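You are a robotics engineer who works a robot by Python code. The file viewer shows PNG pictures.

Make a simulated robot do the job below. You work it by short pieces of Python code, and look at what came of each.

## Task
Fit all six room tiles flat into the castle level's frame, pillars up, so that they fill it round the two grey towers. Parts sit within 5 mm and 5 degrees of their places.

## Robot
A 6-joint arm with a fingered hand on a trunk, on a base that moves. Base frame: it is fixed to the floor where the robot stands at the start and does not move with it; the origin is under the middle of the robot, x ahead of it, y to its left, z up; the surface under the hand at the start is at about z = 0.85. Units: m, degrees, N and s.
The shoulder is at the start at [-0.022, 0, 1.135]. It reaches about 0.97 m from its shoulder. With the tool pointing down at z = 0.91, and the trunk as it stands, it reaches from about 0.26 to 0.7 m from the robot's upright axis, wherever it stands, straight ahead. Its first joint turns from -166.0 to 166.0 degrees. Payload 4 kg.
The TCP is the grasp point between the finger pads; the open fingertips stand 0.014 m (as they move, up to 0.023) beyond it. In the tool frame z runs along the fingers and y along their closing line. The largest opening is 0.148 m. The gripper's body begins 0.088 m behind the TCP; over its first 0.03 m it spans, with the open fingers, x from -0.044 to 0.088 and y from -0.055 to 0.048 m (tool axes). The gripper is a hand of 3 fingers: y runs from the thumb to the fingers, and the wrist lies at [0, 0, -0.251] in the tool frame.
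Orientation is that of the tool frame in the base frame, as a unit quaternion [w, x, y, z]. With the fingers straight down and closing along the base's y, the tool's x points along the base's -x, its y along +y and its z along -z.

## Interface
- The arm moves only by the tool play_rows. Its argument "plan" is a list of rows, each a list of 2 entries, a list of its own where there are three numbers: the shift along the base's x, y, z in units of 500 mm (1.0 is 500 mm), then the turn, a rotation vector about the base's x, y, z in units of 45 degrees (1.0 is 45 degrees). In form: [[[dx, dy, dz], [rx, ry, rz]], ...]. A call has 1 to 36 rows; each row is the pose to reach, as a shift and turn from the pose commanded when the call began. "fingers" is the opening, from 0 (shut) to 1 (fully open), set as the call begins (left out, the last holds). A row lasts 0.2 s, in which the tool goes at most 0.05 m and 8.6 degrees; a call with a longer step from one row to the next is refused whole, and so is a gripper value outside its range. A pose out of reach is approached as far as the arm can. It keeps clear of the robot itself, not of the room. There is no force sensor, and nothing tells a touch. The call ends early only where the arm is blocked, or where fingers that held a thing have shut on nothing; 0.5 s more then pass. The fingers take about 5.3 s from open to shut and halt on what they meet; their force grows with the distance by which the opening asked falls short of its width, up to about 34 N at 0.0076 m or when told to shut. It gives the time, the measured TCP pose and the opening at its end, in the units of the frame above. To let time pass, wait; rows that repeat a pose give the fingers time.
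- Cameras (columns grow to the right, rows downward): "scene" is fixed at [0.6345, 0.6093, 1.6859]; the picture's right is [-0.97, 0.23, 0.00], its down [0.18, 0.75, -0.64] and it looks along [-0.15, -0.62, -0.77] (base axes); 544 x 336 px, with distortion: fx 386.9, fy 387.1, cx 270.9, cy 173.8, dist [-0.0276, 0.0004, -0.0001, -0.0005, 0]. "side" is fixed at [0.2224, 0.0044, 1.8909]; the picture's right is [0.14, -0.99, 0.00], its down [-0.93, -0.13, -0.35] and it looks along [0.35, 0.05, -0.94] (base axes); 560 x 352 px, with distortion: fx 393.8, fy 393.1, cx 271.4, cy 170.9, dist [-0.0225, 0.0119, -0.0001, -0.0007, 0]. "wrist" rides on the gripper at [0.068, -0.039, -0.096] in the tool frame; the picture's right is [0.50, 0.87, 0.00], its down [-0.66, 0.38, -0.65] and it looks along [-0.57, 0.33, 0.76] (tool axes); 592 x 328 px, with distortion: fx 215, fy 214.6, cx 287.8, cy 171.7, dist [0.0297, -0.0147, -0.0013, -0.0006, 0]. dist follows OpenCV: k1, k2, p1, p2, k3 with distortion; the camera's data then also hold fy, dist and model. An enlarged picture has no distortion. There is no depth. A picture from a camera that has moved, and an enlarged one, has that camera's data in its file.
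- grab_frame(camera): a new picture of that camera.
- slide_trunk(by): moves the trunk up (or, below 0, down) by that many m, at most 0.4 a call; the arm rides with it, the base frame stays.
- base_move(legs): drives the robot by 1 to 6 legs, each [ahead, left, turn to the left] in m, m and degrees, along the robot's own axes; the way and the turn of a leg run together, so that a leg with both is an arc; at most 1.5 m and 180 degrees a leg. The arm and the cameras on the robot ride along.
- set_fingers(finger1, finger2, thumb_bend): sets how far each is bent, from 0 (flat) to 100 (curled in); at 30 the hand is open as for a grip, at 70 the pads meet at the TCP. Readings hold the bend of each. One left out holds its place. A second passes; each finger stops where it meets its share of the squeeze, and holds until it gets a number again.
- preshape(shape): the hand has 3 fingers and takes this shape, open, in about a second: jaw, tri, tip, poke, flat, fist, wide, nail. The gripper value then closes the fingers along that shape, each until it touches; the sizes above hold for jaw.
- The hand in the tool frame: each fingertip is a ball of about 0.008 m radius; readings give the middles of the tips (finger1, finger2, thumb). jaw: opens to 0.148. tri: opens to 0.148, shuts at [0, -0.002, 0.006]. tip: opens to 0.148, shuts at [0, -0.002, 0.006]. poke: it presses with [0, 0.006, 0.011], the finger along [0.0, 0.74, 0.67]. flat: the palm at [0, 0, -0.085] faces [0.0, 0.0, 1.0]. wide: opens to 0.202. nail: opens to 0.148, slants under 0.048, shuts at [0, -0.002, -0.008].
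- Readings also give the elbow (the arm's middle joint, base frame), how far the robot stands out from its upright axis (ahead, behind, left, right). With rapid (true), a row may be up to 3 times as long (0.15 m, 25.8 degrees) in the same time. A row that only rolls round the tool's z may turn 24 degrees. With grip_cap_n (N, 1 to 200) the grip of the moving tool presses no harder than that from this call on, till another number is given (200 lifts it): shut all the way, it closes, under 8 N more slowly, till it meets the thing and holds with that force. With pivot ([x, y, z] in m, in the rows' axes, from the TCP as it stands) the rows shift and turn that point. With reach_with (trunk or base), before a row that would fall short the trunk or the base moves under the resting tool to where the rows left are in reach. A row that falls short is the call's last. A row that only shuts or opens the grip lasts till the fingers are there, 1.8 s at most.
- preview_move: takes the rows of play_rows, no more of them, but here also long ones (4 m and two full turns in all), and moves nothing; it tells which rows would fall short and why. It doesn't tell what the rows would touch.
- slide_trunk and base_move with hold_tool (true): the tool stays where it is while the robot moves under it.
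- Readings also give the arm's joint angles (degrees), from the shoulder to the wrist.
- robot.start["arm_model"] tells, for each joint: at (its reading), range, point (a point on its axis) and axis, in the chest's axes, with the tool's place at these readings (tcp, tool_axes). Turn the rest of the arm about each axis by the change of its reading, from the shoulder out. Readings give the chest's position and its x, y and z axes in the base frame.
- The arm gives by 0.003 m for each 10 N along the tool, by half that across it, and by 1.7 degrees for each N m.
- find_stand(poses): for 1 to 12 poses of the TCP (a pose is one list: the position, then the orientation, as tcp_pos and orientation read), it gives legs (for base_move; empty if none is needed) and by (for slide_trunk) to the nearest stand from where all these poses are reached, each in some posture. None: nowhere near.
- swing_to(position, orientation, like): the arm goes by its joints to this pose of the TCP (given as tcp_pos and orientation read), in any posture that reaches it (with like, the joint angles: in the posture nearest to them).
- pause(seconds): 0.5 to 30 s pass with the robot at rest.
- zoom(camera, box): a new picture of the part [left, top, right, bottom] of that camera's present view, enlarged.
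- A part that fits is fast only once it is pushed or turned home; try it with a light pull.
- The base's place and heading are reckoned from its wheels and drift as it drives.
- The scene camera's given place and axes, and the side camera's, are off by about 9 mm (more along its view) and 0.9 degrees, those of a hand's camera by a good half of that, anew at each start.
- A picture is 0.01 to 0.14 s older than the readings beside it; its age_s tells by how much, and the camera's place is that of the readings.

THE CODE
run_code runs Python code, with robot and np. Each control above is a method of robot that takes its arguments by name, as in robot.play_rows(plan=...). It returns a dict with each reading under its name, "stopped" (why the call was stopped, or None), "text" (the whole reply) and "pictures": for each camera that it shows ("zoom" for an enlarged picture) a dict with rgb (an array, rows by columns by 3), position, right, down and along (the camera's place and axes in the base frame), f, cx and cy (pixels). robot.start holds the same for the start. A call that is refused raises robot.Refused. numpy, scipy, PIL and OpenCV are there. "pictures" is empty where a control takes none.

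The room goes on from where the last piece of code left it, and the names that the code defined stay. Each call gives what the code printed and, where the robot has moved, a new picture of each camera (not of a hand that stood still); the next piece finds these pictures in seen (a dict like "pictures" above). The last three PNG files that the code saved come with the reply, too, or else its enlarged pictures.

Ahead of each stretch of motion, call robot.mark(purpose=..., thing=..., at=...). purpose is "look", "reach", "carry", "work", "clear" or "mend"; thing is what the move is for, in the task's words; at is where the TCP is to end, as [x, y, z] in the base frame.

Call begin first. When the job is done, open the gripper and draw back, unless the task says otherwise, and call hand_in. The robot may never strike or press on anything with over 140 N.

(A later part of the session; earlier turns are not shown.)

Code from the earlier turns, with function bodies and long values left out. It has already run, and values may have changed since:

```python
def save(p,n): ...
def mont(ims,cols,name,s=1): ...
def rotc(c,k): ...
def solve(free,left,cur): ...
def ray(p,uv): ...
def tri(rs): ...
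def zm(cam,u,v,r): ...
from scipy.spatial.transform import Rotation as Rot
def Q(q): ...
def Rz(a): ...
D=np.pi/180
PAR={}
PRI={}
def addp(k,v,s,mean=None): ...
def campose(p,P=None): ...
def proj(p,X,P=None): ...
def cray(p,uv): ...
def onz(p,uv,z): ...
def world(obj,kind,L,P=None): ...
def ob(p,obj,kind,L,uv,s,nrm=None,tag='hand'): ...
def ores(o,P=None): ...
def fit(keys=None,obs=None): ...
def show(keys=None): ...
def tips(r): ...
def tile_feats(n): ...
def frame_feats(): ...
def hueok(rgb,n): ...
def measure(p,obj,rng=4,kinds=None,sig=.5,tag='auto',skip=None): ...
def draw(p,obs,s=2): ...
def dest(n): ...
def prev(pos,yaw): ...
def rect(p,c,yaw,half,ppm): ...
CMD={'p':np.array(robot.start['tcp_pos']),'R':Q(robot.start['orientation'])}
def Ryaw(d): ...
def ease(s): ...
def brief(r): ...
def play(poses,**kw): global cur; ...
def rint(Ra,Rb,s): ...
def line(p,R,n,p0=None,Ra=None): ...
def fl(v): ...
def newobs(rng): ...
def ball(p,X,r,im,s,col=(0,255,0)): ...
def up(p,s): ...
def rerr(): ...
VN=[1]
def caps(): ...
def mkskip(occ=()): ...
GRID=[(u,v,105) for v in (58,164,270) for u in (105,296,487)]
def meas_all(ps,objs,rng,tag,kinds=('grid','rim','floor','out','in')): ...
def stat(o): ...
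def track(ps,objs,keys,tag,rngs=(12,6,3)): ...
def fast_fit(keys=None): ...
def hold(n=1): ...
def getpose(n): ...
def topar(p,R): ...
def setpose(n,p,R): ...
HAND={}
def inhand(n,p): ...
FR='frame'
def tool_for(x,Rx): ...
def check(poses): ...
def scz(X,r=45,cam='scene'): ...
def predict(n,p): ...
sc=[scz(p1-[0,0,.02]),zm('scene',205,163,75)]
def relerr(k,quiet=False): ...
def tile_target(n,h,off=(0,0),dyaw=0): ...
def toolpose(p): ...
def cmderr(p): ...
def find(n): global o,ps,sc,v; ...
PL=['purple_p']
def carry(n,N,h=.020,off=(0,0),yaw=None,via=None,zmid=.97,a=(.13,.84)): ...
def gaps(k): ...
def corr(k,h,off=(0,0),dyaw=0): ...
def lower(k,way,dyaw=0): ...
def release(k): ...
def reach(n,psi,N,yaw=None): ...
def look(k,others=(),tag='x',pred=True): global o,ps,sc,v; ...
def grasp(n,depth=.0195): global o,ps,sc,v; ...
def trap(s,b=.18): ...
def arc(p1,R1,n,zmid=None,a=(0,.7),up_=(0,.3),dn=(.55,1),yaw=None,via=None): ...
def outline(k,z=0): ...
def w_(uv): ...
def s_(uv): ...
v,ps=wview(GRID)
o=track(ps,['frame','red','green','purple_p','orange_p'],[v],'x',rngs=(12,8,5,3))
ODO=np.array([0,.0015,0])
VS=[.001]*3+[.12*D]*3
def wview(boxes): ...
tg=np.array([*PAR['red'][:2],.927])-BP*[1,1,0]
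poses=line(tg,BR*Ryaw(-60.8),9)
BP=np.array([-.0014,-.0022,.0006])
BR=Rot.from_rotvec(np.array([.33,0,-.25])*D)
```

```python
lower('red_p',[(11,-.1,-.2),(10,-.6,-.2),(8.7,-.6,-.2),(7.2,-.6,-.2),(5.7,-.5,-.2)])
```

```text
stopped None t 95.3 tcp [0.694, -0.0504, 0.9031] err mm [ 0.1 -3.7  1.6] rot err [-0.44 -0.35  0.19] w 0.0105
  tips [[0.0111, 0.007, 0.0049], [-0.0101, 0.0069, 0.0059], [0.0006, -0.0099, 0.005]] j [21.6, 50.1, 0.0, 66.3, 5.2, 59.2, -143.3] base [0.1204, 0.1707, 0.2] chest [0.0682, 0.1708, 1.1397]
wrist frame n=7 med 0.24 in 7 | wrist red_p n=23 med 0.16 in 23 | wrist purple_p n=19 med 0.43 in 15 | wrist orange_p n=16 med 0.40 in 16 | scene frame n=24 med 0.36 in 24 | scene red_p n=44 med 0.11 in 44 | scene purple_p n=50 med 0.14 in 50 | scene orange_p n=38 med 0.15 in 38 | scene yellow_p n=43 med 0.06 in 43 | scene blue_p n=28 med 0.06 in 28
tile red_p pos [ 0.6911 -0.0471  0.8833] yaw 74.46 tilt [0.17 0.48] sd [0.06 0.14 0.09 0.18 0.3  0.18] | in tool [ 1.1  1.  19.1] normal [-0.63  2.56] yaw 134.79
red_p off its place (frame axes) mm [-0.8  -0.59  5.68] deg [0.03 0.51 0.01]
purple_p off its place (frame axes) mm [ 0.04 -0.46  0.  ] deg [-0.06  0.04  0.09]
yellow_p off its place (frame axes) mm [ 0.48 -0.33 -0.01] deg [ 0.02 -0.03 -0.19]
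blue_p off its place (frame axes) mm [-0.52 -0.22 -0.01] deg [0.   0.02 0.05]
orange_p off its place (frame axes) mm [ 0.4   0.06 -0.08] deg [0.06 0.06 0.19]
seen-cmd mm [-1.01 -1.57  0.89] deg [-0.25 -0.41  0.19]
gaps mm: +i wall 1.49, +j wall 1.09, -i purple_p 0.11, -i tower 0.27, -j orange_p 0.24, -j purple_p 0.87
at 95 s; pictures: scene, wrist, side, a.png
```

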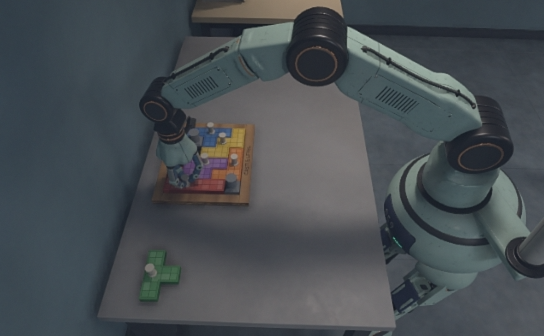

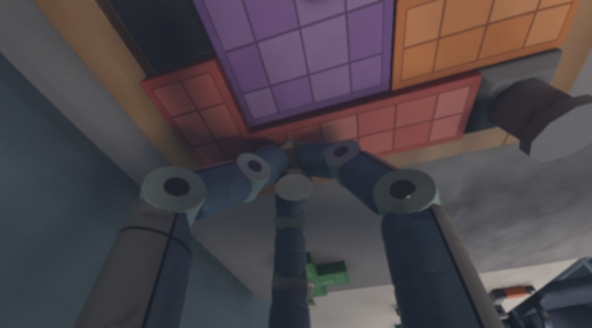

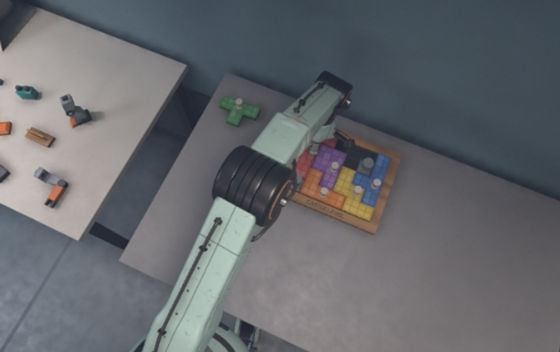

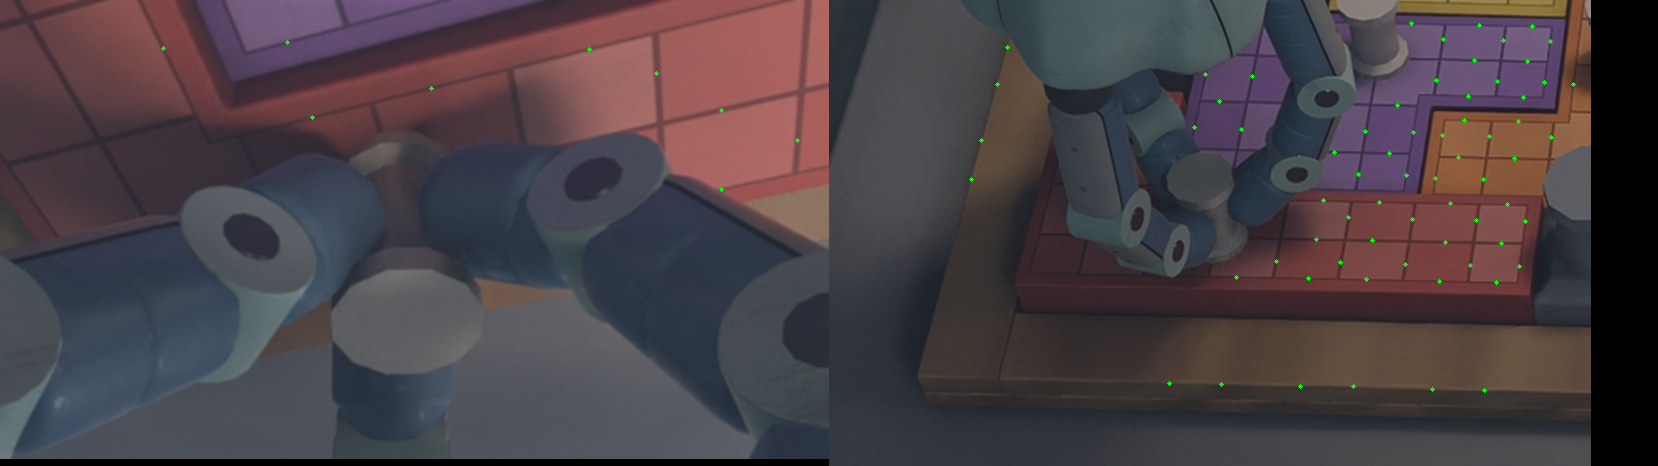

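```python
lower('red_p',[(4,-.4,0),(2.2,-.1,.5),(.7,-.1,.5),(-.4,-.1,.5)])
e,w=relerr('red_p')
if e[2]<1 and e[1]>-.3 and abs(w).max()<.8:
    release('red_p')
    reach('green',1.2,18)
```

```text
stopped None t 96.5 tcp [0.6934, -0.0493, 0.8976] err mm [-1.3 -3.5  2.2] rot err [-0.27  0.14  0.19] w 0.0108
  tips [[0.0111, 0.007, 0.0049], [-0.0101, 0.0069, 0.0059], [0.0006, -0.0099, 0.005]] j [21.4, 50.7, 0.0, 66.2, 5.3, 58.8, -143.2] base [0.1204, 0.1707, 0.2] chest [0.0678, 0.171, 1.1397]
wrist frame n=5 med 0.46 in 4 | wrist red_p n=9 med 1.11 in 4 | wrist purple_p n=16 med 0.41 in 12 | wrist orange_p n=12 med 0.21 in 11 | scene frame n=24 med 0.34 in 23 | scene red_p n=44 med 0.14 in 44 | scene purple_p n=54 med 0.13 in 54 | scene orange_p n=43 med 0.15 in 43 | scene yellow_p n=43 med 0.05 in 43 | scene blue_p n=29 med 0.06 in 29
tile red_p pos [ 0.6913 -0.0484  0.8746] yaw 74.26 tilt [-0.51  0.39] sd [0.08 0.19 0.14 0.28 0.62 0.32] | in tool [-0.4  1.1 21.7] normal [-0.73  3.17] yaw 135.15
red_p off its place (frame axes) mm [-0.28 -1.82 -3.04] deg [-0.6   0.24 -0.19]
purple_p off its place (frame axes) mm [-0.01 -0.42  0.04] deg [-0.01 -0.    0.13]
yellow_p off its place (frame axes) mm [ 0.48 -0.33 -0.01] deg [ 0.02 -0.03 -0.18]
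blue_p off its place (frame axes) mm [-0.55 -0.22 -0.01] deg [0.   0.04 0.01]
orange_p off its place (frame axes) mm [ 0.38  0.2  -0.01] deg [0.02 0.01 0.24]
seen-cmd mm [-2.76 -4.75  0.76] deg [-0.18  0.18  0.33]
gaps mm: +i wall 0.84, +j wall 2.16, -i purple_p 0.55, -i tower 0.79, -j orange_p -1.14, -j purple_p -0.67
red_p off its place (frame axes) mm [-0.28 -1.82 -3.04] deg [-0.6   0.24 -0.19]
at 97 s; pictures: scene, wrist, side, a.png
```

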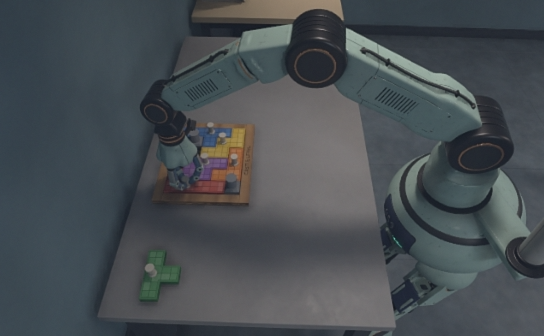

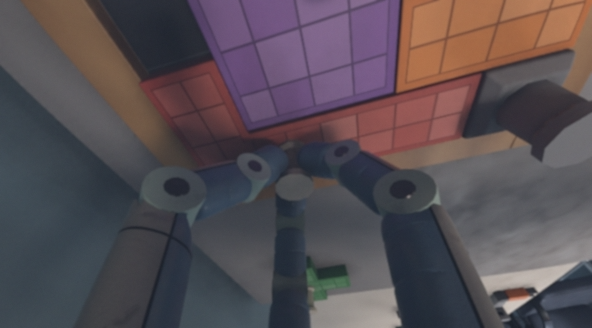

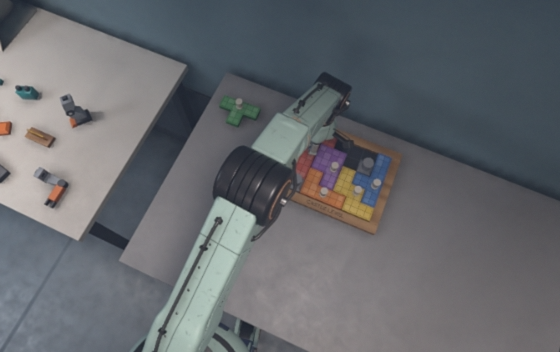

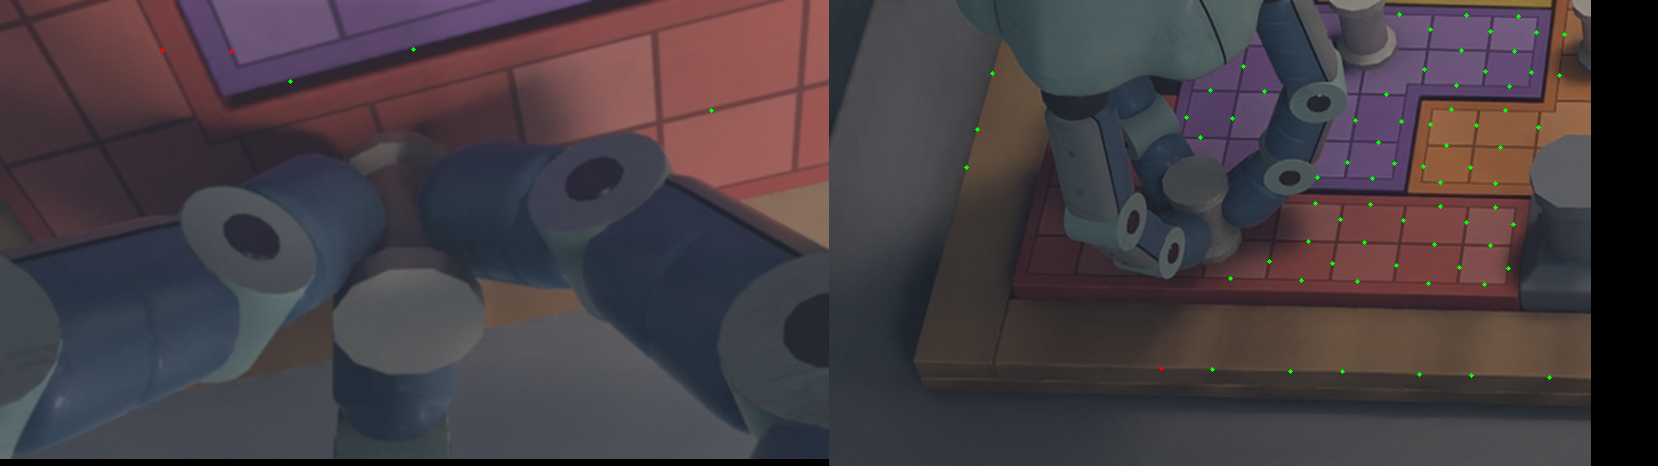

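```python
BP=np.array([-.0012,-.0016,.0008])
def initview(p):
    Rc=Rot.from_matrix(np.array([p['right'],p['down'],p['along']]).T);t,R=toolpose(p)
    PAR[p['view']][:3]+=Rc.inv().apply(CMD['p']+BP-t)*.65
def look(k,others=(),tag='x',pred=True):
    global v,ps,sc,o
    v,ps=wview(GRID);initview(ps[0])
    if pred: predict(k,ps[0])
    for rng in (12,6):
        o=[x for x in meas_all(ps,[FR,k,*others],rng,'x') if x['obj']!=k]
        for x in o: x['s']*=rng/2.5
        fit([v],o)
    if pred: predict(k,ps[0])
    for n in others:
        PRI[n]=(topar(*tile_target(n.split('_')[0],0)),np.array([.004,.004,.06,.0002,.003,.003]))
    sc=[scz(getpose(k)[0]),zm('scene',205,163,62)]
    o=track(ps+sc,[FR,k,*others],[v,k,*others],tag,rngs=(9,5,3));inhand(k,ps[0])
    for n in (k,*others): relerr(n)
    mont([draw(p,o,1.4) for p in (ps[4],sc[0])],2,'a.png')
HAND['p']=np.array([.0011,.001,.0191])
look('red_p',PL);cmderr(ps[0]);gaps('red_p')
```

```text
wrist frame n=6 med 0.32 in 6 | wrist red_p n=24 med 0.20 in 24 | wrist purple_p n=21 med 0.41 in 18 | wrist orange_p n=16 med 0.53 in 15 | scene frame n=24 med 0.32 in 24 | scene red_p n=44 med 0.15 in 44 | scene purple_p n=49 med 0.16 in 49 | scene orange_p n=43 med 0.18 in 43 | scene yellow_p n=43 med 0.06 in 43 | scene blue_p n=30 med 0.07 in 30
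tile red_p pos [ 0.6913 -0.046   0.8775] yaw 74.56 tilt [-0.03  0.12] sd [0.06 0.14 0.1  0.19 0.3  0.19] | in tool [ 1.1  1.  19.1] normal [-0.35  2.97] yaw 134.70
red_p off its place (frame axes) mm [-0.88  0.55 -0.13] deg [-0.06  0.1   0.11]
purple_p off its place (frame axes) mm [ 0.01 -0.47  0.02] deg [-0.08  0.02  0.07]
yellow_p off its place (frame axes) mm [ 0.48 -0.33 -0.01] deg [ 0.02 -0.03 -0.19]
blue_p off its place (frame axes) mm [-0.55 -0.24 -0.01] deg [-0.    0.04  0.  ]
orange_p off its place (frame axes) mm [ 0.37  0.   -0.11] deg [0.06 0.08 0.21]
seen-cmd mm [-1.53 -1.33  1.07] deg [-0.06  0.14  0.2 ]
gaps mm: +i wall 1.36, +j wall -0.12, -i purple_p 0.23, -i tower 0.26, -j orange_p 1.28, -j purple_p 2.00
at 97 s; pictures: a.png
```

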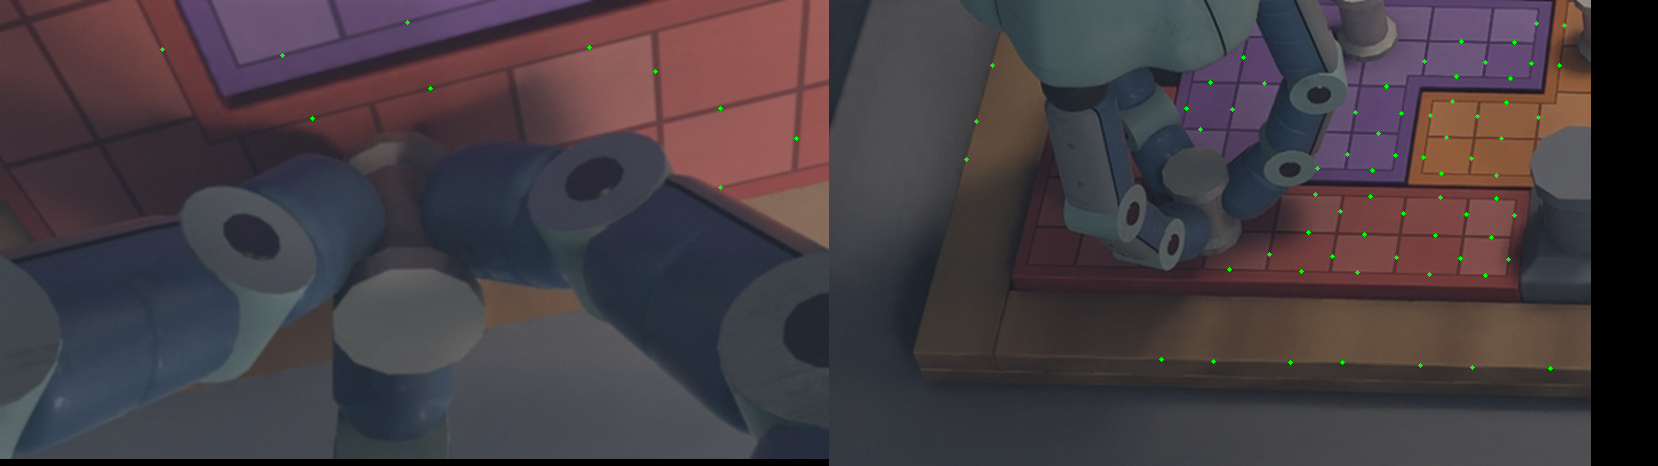

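```python
def find(n):
    global v,ps,sc,o
    v,ps=wview(GRID);initview(ps[0]);k=n+'_s';addp(k,PAR[n],[1,1,10]);sc=[scz(getpose(k)[0],50)]
    o=track(ps+sc,[k,FR],[v,k],'x');print('moved',(PAR[k]-PAR[n])*[1e3,1e3,1/D]);cmderr(ps[0])
    t,R=toolpose(ps[0]);print('pillar from tool mm',((getpose(k)[0]-t)*1000).round(1))
    mont([draw(p,o,1.4) for p in (ps[4],*sc)],2,'a.png')
release('red_p')
reach('green',1.2,18)
```

```text
stopped None t 98.2 tcp [0.695, -0.048, 0.8961] err mm [ 0.3 -2.2  0.7] rot err [-0.38  0.11  0.31] w 0.0332
  tips [[0.0209, 0.0123, 0.0069], [-0.022, 0.0127, 0.0054], [-0.0004, -0.0236, 0.0064]] j [21.3, 50.7, 0.0, 66.3, 5.2, 58.6, -143.1] base [0.1204, 0.1707, 0.2] chest [0.0679, 0.171, 1.1397]
wrist frame n=7 med 0.30 in 7 | wrist red_p n=22 med 0.24 in 22 | wrist purple_p n=22 med 0.54 in 18 | wrist orange_p n=15 med 0.56 in 14 | scene frame n=24 med 0.32 in 24 | scene red_p n=40 med 0.16 in 40 | scene purple_p n=47 med 0.12 in 47 | scene orange_p n=43 med 0.19 in 43 | scene yellow_p n=43 med 0.05 in 43 | scene blue_p n=28 med 0.06 in 28
tile red_p pos [ 0.6913 -0.0459  0.8775] yaw 74.56 tilt [-0.07  0.15] sd [0.06 0.14 0.1  0.2  0.32 0.2 ] | in tool [ 1.8  0.3 18. ] normal [-0.42  2.96] yaw 134.70
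red_p off its place (frame axes) mm [-0.88  0.57 -0.15] deg [-0.1   0.13  0.11]
purple_p off its place (frame axes) mm [-0.01 -0.45  0.04] deg [-0.07  0.02  0.08]
yellow_p off its place (frame axes) mm [ 0.48 -0.33 -0.01] deg [ 0.02 -0.03 -0.19]
blue_p off its place (frame axes) mm [-0.52 -0.22 -0.01] deg [0.   0.02 0.05]
orange_p off its place (frame axes) mm [ 0.36  0.04 -0.09] deg [0.06 0.06 0.2 ]
gaps mm: +i wall 1.36, +j wall -0.14, -i purple_p 0.25, -i tower 0.25, -j orange_p 1.25, -j purple_p 1.98
max step 0.0293 3.3423141919576023
stopped None t 102.1 tcp [0.7947, 0.1777, 0.9289] err mm [-0.9 -2.   1.9] rot err [-0.22  0.12  0.31] w 0.0332
  tips [[0.0209, 0.0123, 0.0069], [-0.022, 0.0127, 0.0054], [-0.0004, -0.0236, 0.0064]] j [-0.3, 59.4, 0.0, 41.7, 0.0, 72.0, -90.7] base [0.1204, 0.1707, 0.2] chest [0.068, 0.171, 1.1397]
wrist green_s n=26 med 0.11 in 26 | scene green_s n=24 med 0.07 in 24
moved [ 0.0319 -0.0156  0.015 ]
seen-cmd mm [-0.39 -0.71  0.63] deg [-0.04  0.08  0.23]
pillar from tool mm [ -0.8  -0.9 -58.8]
at 102 s; pictures: scene, wrist, side, a.png
```

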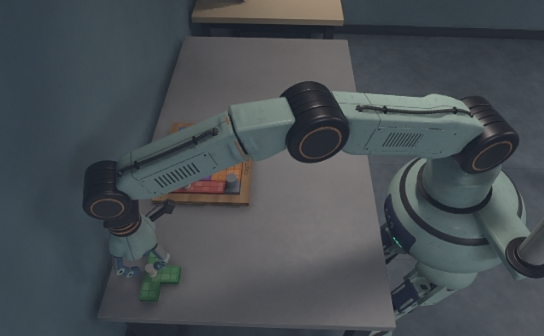

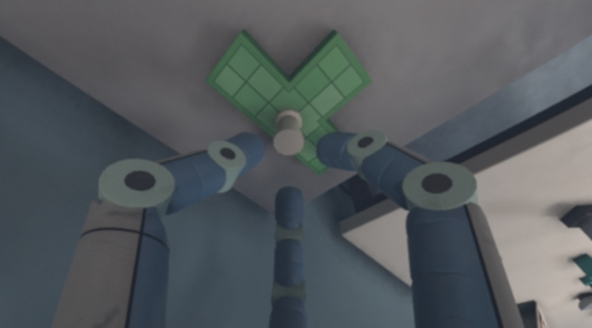

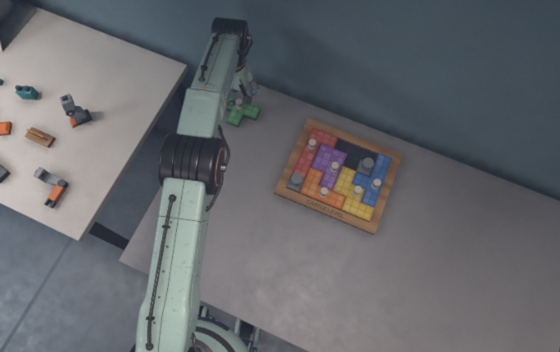

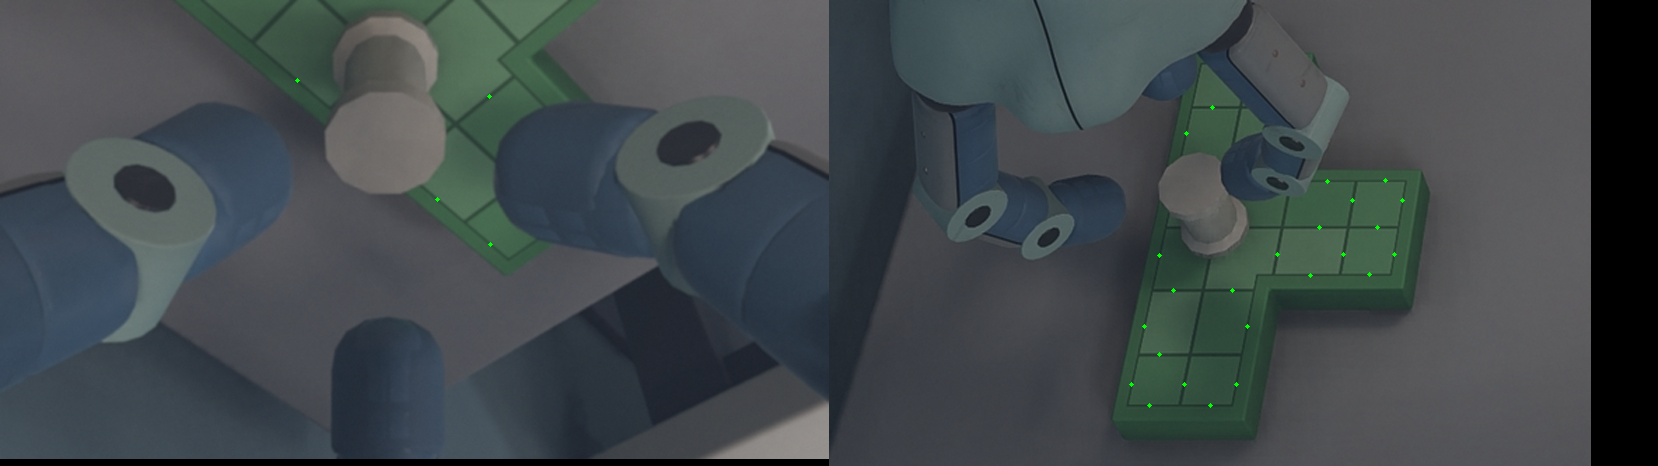

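```python
grasp('green')
p1,R1=tool_for(*tile_target('green',.024,(.001,-.0002)))
for z in (0,.05):
    print(robot.preview_move(plan=[[fl((p1+[0,0,z]-BP-CMD['p'])/.5),fl((BR*R1*CMD['R'].inv()).as_rotvec()/D/45)]])['text'])
```

```text
stopped None t 103.6 tcp [0.7954, 0.1773, 0.8888] err mm [-0.7 -2.1  1.2] rot err [-0.22  0.12  0.31] w 0.0332
  tips [[0.0209, 0.0123, 0.0069], [-0.022, 0.0127, 0.0054], [-0.0004, -0.0236, 0.0064]] j [-0.3, 62.1, 0.0, 42.8, 0.1, 68.1, -90.8] base [0.1204, 0.1707, 0.2] chest [0.0679, 0.1709, 1.1397]
stopped None t 105.3 tcp [0.7953, 0.1773, 0.8885] err mm [-0.8 -2.1  0.9] rot err [-0.22  0.12  0.31] w 0.0122
  tips [[0.0112, 0.0059, 0.0053], [-0.0099, 0.0056, 0.0055], [0.0, -0.0117, 0.0044]] j [-0.3, 62.1, 0.0, 42.9, 0.1, 68.1, -90.8] base [0.1204, 0.1707, 0.2] chest [0.0679, 0.1709, 1.1397]
wrist green_g n=23 med 0.11 in 21 | scene green_g n=16 med 0.05 in 16
tile green_g pos [0.794  0.1787 0.8699] yaw -12.85 tilt [-0.78  0.78] sd [0.18 0.46 0.14 0.84 0.27 0.27] | in tool [ 1.  -0.1 17.9] normal [-0.72  1.09] yaw -165.88
seen-cmd mm [-1.04 -0.74  0.22] deg [-0.01  0.08  0.32]
every row is in reach
fingertips at the last pose, as now bent (base frame): [[0.69, -0.169, 0.915], [0.711, -0.169, 0.915], [0.7, -0.187, 0.915]]
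every row is in reach
fingertips at the last pose, as now bent (base frame): [[0.69, -0.169, 0.965], [0.711, -0.169, 0.965], [0.7, -0.187, 0.965]]
at 105 s; pictures: scene, wrist, side, a.png
```

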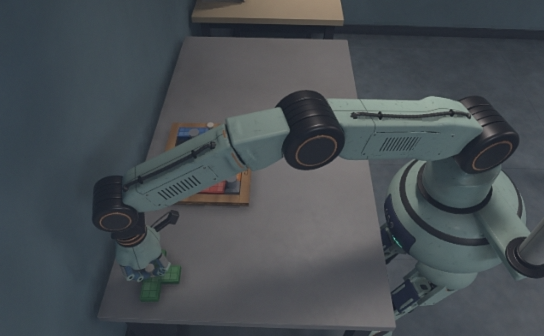

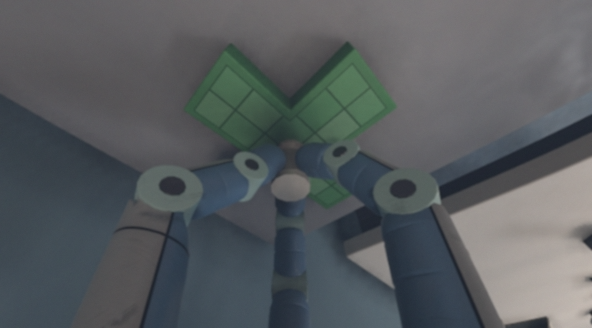

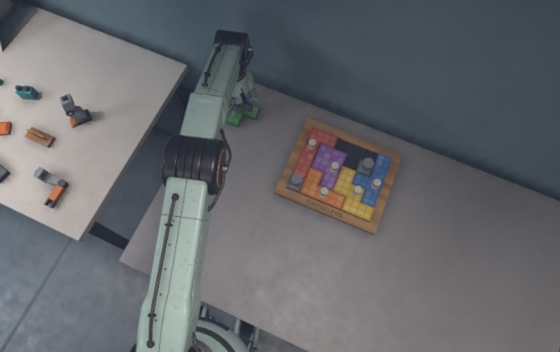

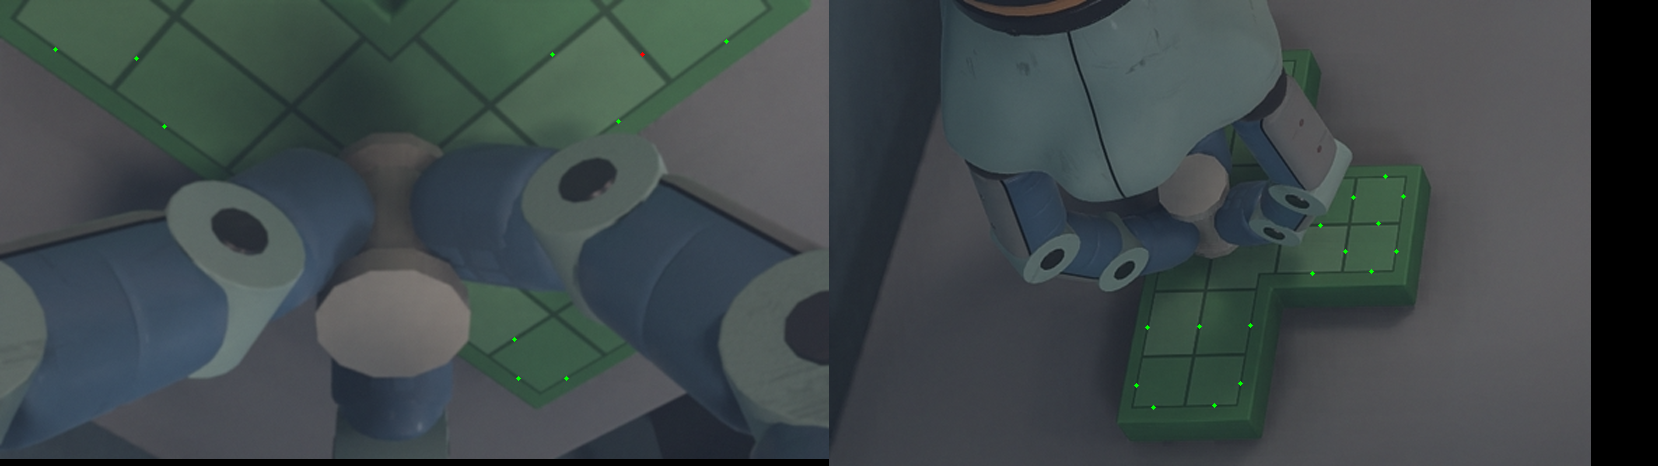

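```python
BP=np.array([-.0011,-.0012,.0007])
carry('green',25,h=.022,off=(.0012,0),a=(.16,.80),zmid=.97)
```

```text
max step 0.034 0.2740162990711254
stopped None t 110.7 tcp [0.6988, -0.1755, 0.9178] err mm [-2.6 -2.9  1. ] rot err [-0.49  0.06 -0.04] w 0.0127
  tips [[0.0112, 0.0059, 0.0053], [-0.0099, 0.0056, 0.0055], [0.0, -0.0117, 0.0044]] j [30.9, 59.9, 0.0, 44.4, 5.1, 69.6, -120.6] base [0.1204, 0.1707, 0.2] chest [0.0679, 0.1709, 1.1397]
wrist frame n=7 med 0.31 in 7 | wrist green_p n=18 med 0.17 in 16 | wrist blue_p n=10 med 0.42 in 6 | wrist yellow_p n=11 med 0.33 in 10 | wrist purple_p n=27 med 0.11 in 23 | wrist orange_p n=11 med 0.14 in 8 | wrist red_p n=6 med 0.18 in 6 | scene frame n=19 med 0.32 in 15 | scene green_p n=26 med 0.14 in 26 | scene purple_p n=61 med 0.15 in 61 | scene yellow_p n=57 med 0.24 in 57 | scene blue_p n=54 med 0.18 in 54 | scene orange_p n=31 med 0.07 in 31 | scene red_p n=11 med 0.19 in 11
tile green_p pos [ 0.6986 -0.1736  0.8995] yaw -15.92 tilt [-0.33  0.24] sd [0.09 0.16 0.15 0.24 0.31 0.31] | in tool [ 1.  -0.3 17.8] normal [-0.93  1.49] yaw -165.76
green_p off its place (frame axes) mm [ 0.3  -0.38 21.83] deg [-0.38  0.14 -0.37]
purple_p off its place (frame axes) mm [ 0.06 -0.38 -0.11] deg [ 0.02 -0.03  0.07]
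yellow_p off its place (frame axes) mm [ 0.25 -0.48 -0.13] deg [ 0.02 -0.06 -0.05]
blue_p off its place (frame axes) mm [-0.72 -0.1   0.04] deg [-0.01  0.04  0.13]
orange_p off its place (frame axes) mm [ 0.43  0.2  -0.02] deg [0.03 0.   0.2 ]
red_p off its place (frame axes) mm [-0.86  0.66 -0.03] deg [ 0.01 -0.02  0.12]
seen-cmd mm [-2.02 -1.16  0.4 ] deg [-0.26  0.02 -0.01]
gaps mm: +i wall -0.13, +j purple_p 0.78, +j red_p 2.18, -i purple_p 1.39, -i tower 1.00, -i yellow_p 0.99, -j blue_p 0.35, -j tower 0.77
at 111 s; pictures: scene, wrist, side, a.png
```

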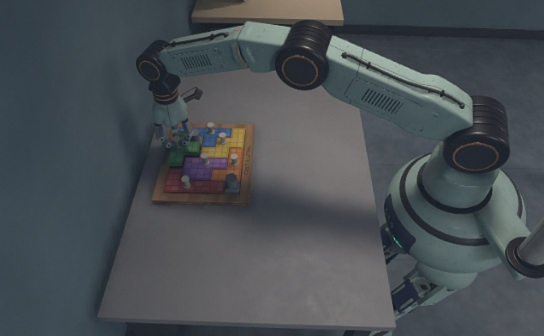

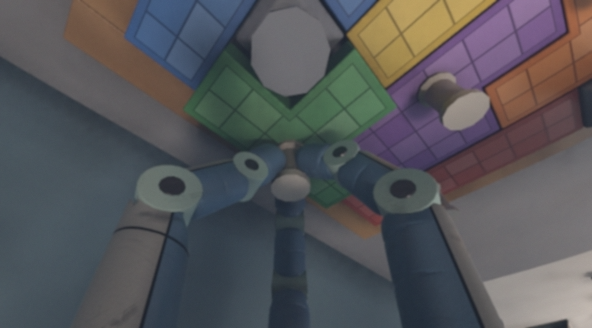

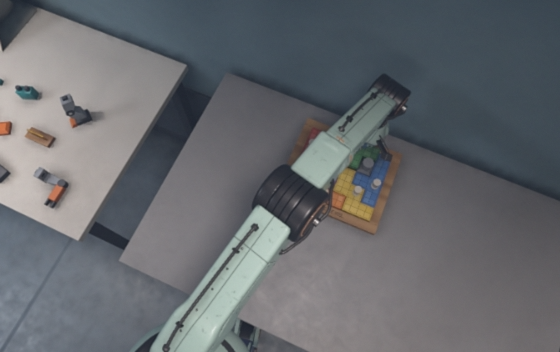

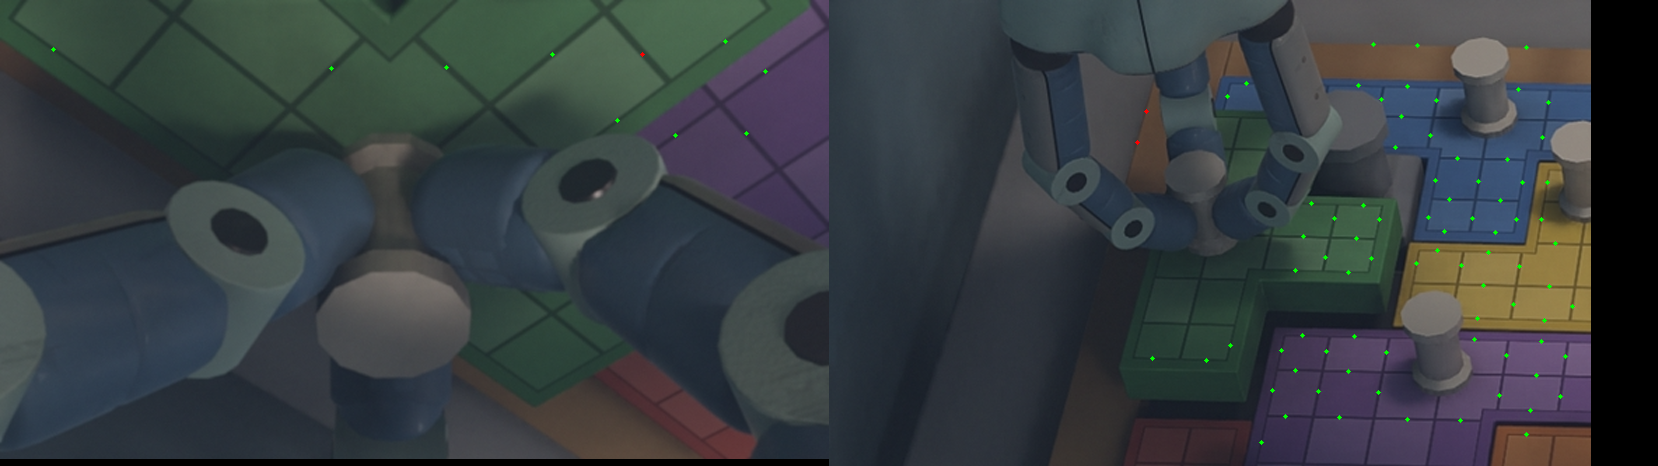

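```python
lower('green_p',[(20,.6,-.15),(18.2,.7,-.15),(16.5,.7,-.15),(15,.7,-.15),(13.8,.6,-.15),(12.8,.3,-.15)])
```

```text
stopped None t 112.4 tcp [0.7005, -0.1755, 0.9092] err mm [-0.9 -3.   1.4] rot err [-0.26  0.05  0.16] w 0.0126
  tips [[0.0091, 0.006, 0.0047], [-0.0099, 0.0056, 0.0055], [0.0, -0.0117, 0.0044]] j [31.0, 60.9, 0.0, 43.9, 5.6, 69.3, -121.4] base [0.1204, 0.1707, 0.2] chest [0.0679, 0.1709, 1.1397]
wrist frame n=7 med 0.26 in 6 | wrist green_p n=17 med 0.17 in 15 | wrist blue_p n=10 med 0.17 in 7 | wrist yellow_p n=10 med 0.55 in 7 | wrist purple_p n=25 med 0.21 in 22 | wrist orange_p n=10 med 0.08 in 9 | wrist red_p n=5 med 0.14 in 5 | scene frame n=20 med 0.32 in 16 | scene green_p n=23 med 0.06 in 23 | scene purple_p n=64 med 0.15 in 64 | scene yellow_p n=56 med 0.13 in 56 | scene blue_p n=54 med 0.08 in 54 | scene orange_p n=34 med 0.09 in 34 | scene red_p n=16 med 0.05 in 16
tile green_p pos [ 0.6993 -0.1734  0.8903] yaw -15.91 tilt [ 0.17 -0.09] sd [0.09 0.16 0.15 0.32 0.37 0.46] | in tool [ 0.9 -0.2 17.8] normal [-0.61  1.43] yaw -165.28
green_p off its place (frame axes) mm [ 0.91 -0.   12.62] deg [ 0.19 -0.04 -0.36]
purple_p off its place (frame axes) mm [ 0.13 -0.49 -0.04] deg [0.04 0.02 0.08]
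yellow_p off its place (frame axes) mm [ 0.38 -0.52 -0.11] deg [ 0.04 -0.06 -0.15]
blue_p off its place (frame axes) mm [-0.57 -0.29 -0.05] deg [0.   0.04 0.03]
orange_p off its place (frame axes) mm [0.41 0.2  0.  ] deg [ 0.04 -0.04  0.18]
red_p off its place (frame axes) mm [-0.98  0.64 -0.02] deg [0.01 0.01 0.08]
seen-cmd mm [-1.42 -1.28  0.22] deg [-0.15  0.24  0.12]
gaps mm: +i wall -0.78, +j purple_p 0.15, +j red_p 1.62, -i purple_p 1.98, -i tower 1.67, -i yellow_p 1.49, -j blue_p 1.25, -j tower 1.30
at 112 s; pictures: scene, wrist, side, a.png
```

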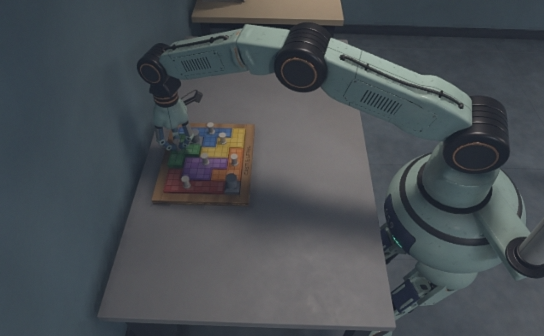

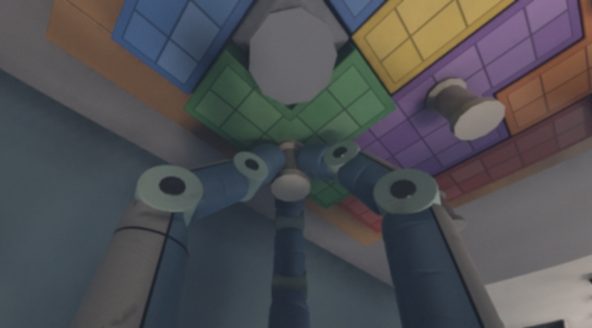

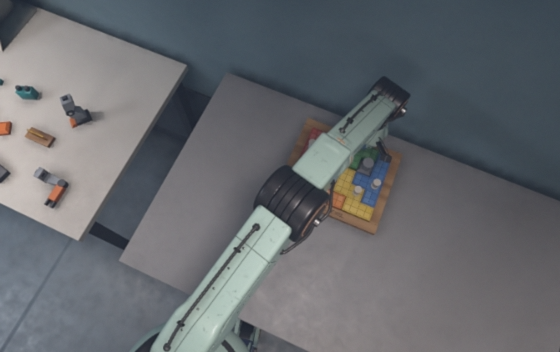

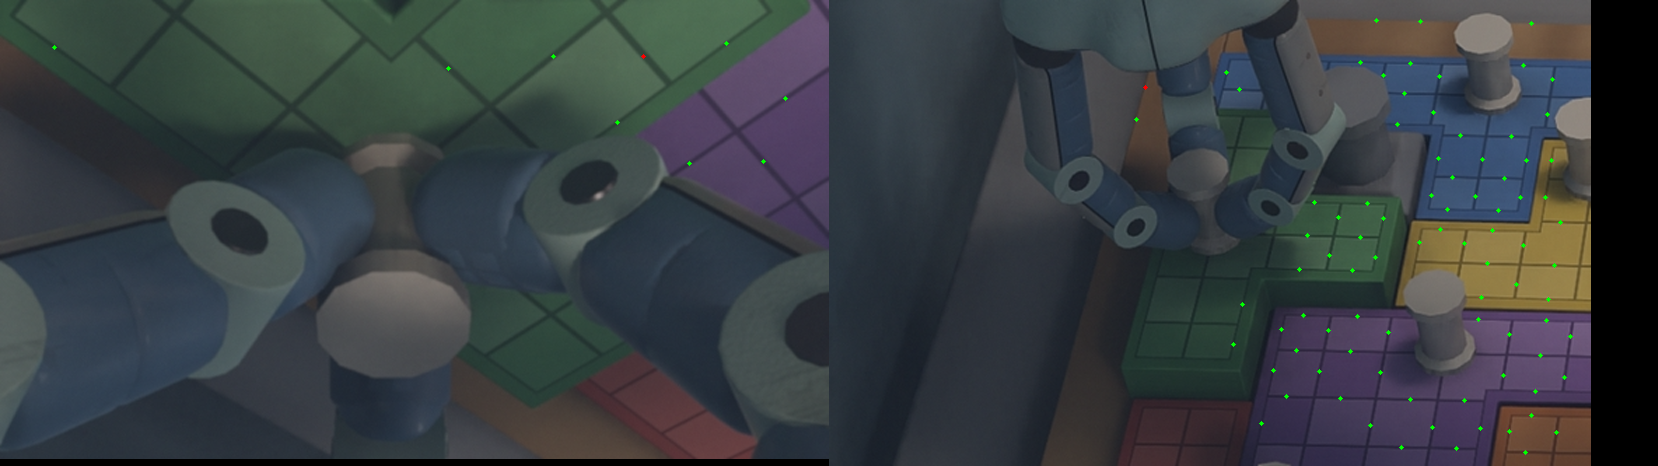

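```python
lower('green_p',[(11.7,0,-.1),(10.4,-.7,-.15),(8.8,-.7,-.15),(7.2,-.7,-.15),(5.6,-.6,-.15)])
```

```text
stopped None t 113.5 tcp [0.6997, -0.1752, 0.9023] err mm [-0.3 -3.   1.5] rot err [-0.09 -0.05 -0.2 ] w 0.0126
  tips [[0.0091, 0.006, 0.0047], [-0.0099, 0.0056, 0.0055], [0.0, -0.0117, 0.0044]] j [30.9, 61.0, 0.0, 44.8, 5.6, 68.3, -121.5] base [0.1204, 0.1707, 0.2] chest [0.0679, 0.1709, 1.1397]
wrist frame n=8 med 0.21 in 8 | wrist green_p n=16 med 0.19 in 14 | wrist blue_p n=9 med 0.22 in 6 | wrist yellow_p n=12 med 0.37 in 9 | wrist purple_p n=21 med 0.33 in 18 | wrist orange_p n=7 med 0.06 in 6 | wrist red_p n=6 med 0.13 in 6 | scene frame n=14 med 0.32 in 10 | scene green_p n=23 med 0.18 in 23 | scene purple_p n=61 med 0.20 in 61 | scene yellow_p n=58 med 0.22 in 58 | scene blue_p n=54 med 0.17 in 54 | scene orange_p n=34 med 0.09 in 34 | scene red_p n=16 med 0.05 in 16
tile green_p pos [ 0.698  -0.1726  0.884 ] yaw -15.79 tilt [0.1  0.02] sd [0.09 0.16 0.15 0.29 0.38 0.46] | in tool [ 1.  -0.2 17.8] normal [-0.8   1.52] yaw -165.39
green_p off its place (frame axes) mm [-0.49  0.44  6.35] deg [ 0.09  0.05 -0.24]
purple_p off its place (frame axes) mm [ 0.08 -0.31 -0.14] deg [0.05 0.   0.14]
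yellow_p off its place (frame axes) mm [ 0.29 -0.5  -0.16] deg [ 0.02 -0.01 -0.08]
blue_p off its place (frame axes) mm [-0.72 -0.18 -0.03] deg [-0.04  0.05  0.04]
orange_p off its place (frame axes) mm [ 0.44  0.23 -0.03] deg [0.02 0.   0.25]
red_p off its place (frame axes) mm [-1.01  0.68 -0.02] deg [ 0.02 -0.01  0.07]
seen-cmd mm [-1.2  -0.81  1.04] deg [ 0.04  0.08 -0.24]
gaps mm: +i wall 0.77, +j purple_p 0.07, +j red_p 1.28, -i purple_p 0.53, -i tower 0.36, -i yellow_p 0.21, -j blue_p 1.57, -j tower 1.67
at 114 s; pictures: scene, wrist, side, a.png
```

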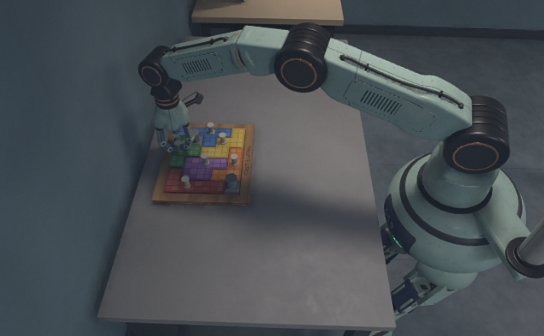

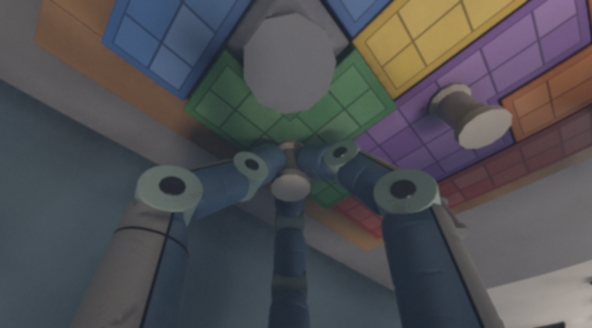

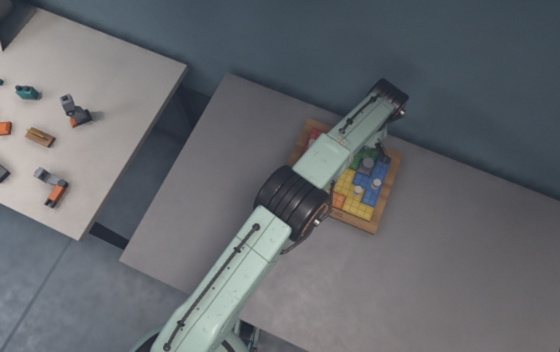

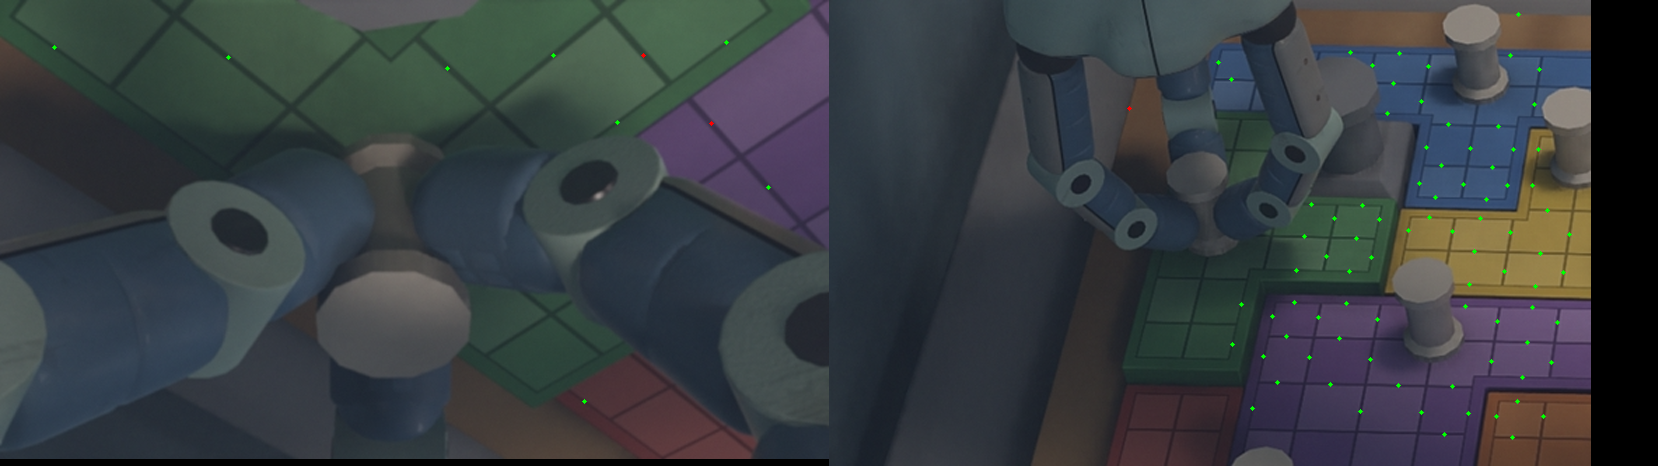

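```python
lower('green_p',[(4.5,-.3,.1),(2.5,-.2,0),(.8,-.2,0),(-.3,-.2,0)])
e,w=relerr('green_p')
if abs(e[2])<1 and abs(w).max()<.9:
    release('green_p')
    tg=np.array([.47,.12,1.03])
    robot.mark(purpose='clear',thing='green room tile',at=fl(tg))
    poses=arc(tg,BR*Ryaw(0),19,zmid=1.03,a=(.27,1),up_=(0,.6),dn=(.9,1));check(poses);play(poses)
```

```text
stopped None t 114.6 tcp [0.6991, -0.1753, 0.8959] err mm [-1.  -2.7  1.8] rot err [-0.1   0.08  0.13] w 0.0127
  tips [[0.0091, 0.006, 0.0047], [-0.0099, 0.0056, 0.0055], [0.0, -0.0117, 0.0044]] j [31.0, 61.8, 0.0, 44.3, 5.7, 68.0, -122.1] base [0.1204, 0.1707, 0.2] chest [0.0679, 0.1709, 1.1397]
wrist frame n=8 med 0.13 in 8 | wrist green_p n=13 med 0.17 in 13 | wrist blue_p n=9 med 0.22 in 6 | wrist yellow_p n=11 med 0.51 in 7 | wrist purple_p n=23 med 0.16 in 20 | wrist orange_p n=6 med 0.12 in 5 | wrist red_p n=9 med 0.13 in 9 | scene frame n=14 med 0.33 in 11 | scene green_p n=25 med 0.07 in 25 | scene purple_p n=62 med 0.16 in 62 | scene yellow_p n=58 med 0.12 in 58 | scene blue_p n=57 med 0.08 in 57 | scene orange_p n=34 med 0.06 in 34 | scene red_p n=20 med 0.06 in 20
tile green_p pos [ 0.6987 -0.1742  0.8776] yaw -15.36 tilt [-0.06 -0.04] sd [0.09 0.15 0.16 0.26 0.35 0.37] | in tool [ 1.  -0.3 17.7] normal [-0.68  1.69] yaw -165.28
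green_p off its place (frame axes) mm [ 0.5  -0.87 -0.09] deg [-0.05 -0.05  0.19]
purple_p off its place (frame axes) mm [ 0.17 -0.5  -0.07] deg [0.08 0.02 0.11]
yellow_p off its place (frame axes) mm [ 0.39 -0.57 -0.16] deg [ 0.02 -0.01 -0.21]
blue_p off its place (frame axes) mm [-0.56 -0.29 -0.04] deg [0.01 0.07 0.05]
orange_p off its place (frame axes) mm [ 0.44  0.18 -0.02] deg [ 0.02 -0.03  0.15]
red_p off its place (frame axes) mm [-0.98  0.6  -0.06] deg [0.03 0.05 0.07]
seen-cmd mm [-0.73 -1.76  1.15] deg [0.15 0.15 0.07]
gaps mm: +i wall -0.19, +j purple_p 1.60, +j red_p 2.61, -i purple_p 1.26, -i tower 1.70, -i yellow_p 0.96, -j blue_p 0.37, -j tower 0.04
green_p off its place (frame axes) mm [ 0.5  -0.87 -0.09] deg [-0.05 -0.05  0.19]
stopped None t 115.9 tcp [0.699, -0.1753, 0.8958] err mm [-1.1 -2.7  1.7] rot err [-0.1   0.08  0.13] w 0.0336
  tips [[0.0207, 0.0119, 0.0056], [-0.0206, 0.0125, 0.0064], [0.0008, -0.0241, 0.0057]] j [31.0, 61.8, 0.0, 44.3, 5.7, 68.0, -122.1] base [0.1204, 0.1707, 0.2] chest [0.0679, 0.1709, 1.1397]
wrist frame n=8 med 0.16 in 8 | wrist green_p n=13 med 0.13 in 13 | wrist blue_p n=9 med 0.25 in 6 | wrist yellow_p n=11 med 0.40 in 8 | wrist purple_p n=17 med 0.12 in 15 | wrist orange_p n=6 med 0.07 in 5 | wrist red_p n=14 med 0.08 in 14 | scene frame n=15 med 0.33 in 11 | scene green_p n=25 med 0.15 in 25 | scene purple_p n=58 med 0.16 in 58 | scene yellow_p n=58 med 0.21 in 58 | scene blue_p n=57 med 0.13 in 57 | scene orange_p n=34 med 0.10 in 34 | scene red_p n=17 med 0.16 in 17
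tile green_p pos [ 0.6985 -0.174   0.8775] yaw -15.29 tilt [-0.01  0.  ] sd [0.08 0.13 0.12 0.2  0.21 0.3 ] | in tool [ 0.9 -0.2 17.7] normal [-0.75  1.63] yaw -165.38
green_p off its place (frame axes) mm [ 0.27 -0.75 -0.13] deg [-0.01 -0.    0.26]
purple_p off its place (frame axes) mm [ 0.11 -0.35 -0.11] deg [0.04 0.04 0.12]
yellow_p off its place (frame axes) mm [ 0.3  -0.5  -0.16] deg [ 0.02 -0.01 -0.1 ]
blue_p off its place (frame axes) mm [-0.72 -0.18  0.  ] deg [-0.01  0.06  0.07]
orange_p off its place (frame axes) mm [ 0.42  0.23 -0.02] deg [ 0.01 -0.01  0.21]
red_p off its place (frame axes) mm [-1.09  0.65 -0.04] deg [0.01 0.02 0.06]
gaps mm: +i wall -0.02, +j purple_p 1.66, +j red_p 2.50, -i purple_p 1.01, -i tower 1.48, -i yellow_p 0.90, -j blue_p 0.35, -j tower 0.09
max step 0.04 0.1634225856299156
stopped None t 120.2 tcp [0.4691, 0.1175, 1.0305] err mm [-0.9 -2.5  0.5] rot err [-0.1  -0.11 -0.09] w 0.0324
  tips [[0.0207, 0.0119, 0.0056], [-0.0206, 0.0125, 0.0064], [0.0008, -0.0241, 0.0057]] j [9.0, 3.0, 0.0, 124.6, 1.8, 45.3, -99.6] base [0.1204, 0.1707, 0.2] chest [0.0678, 0.171, 1.1397]
at 120 s; pictures: scene, wrist, side, a.png
```

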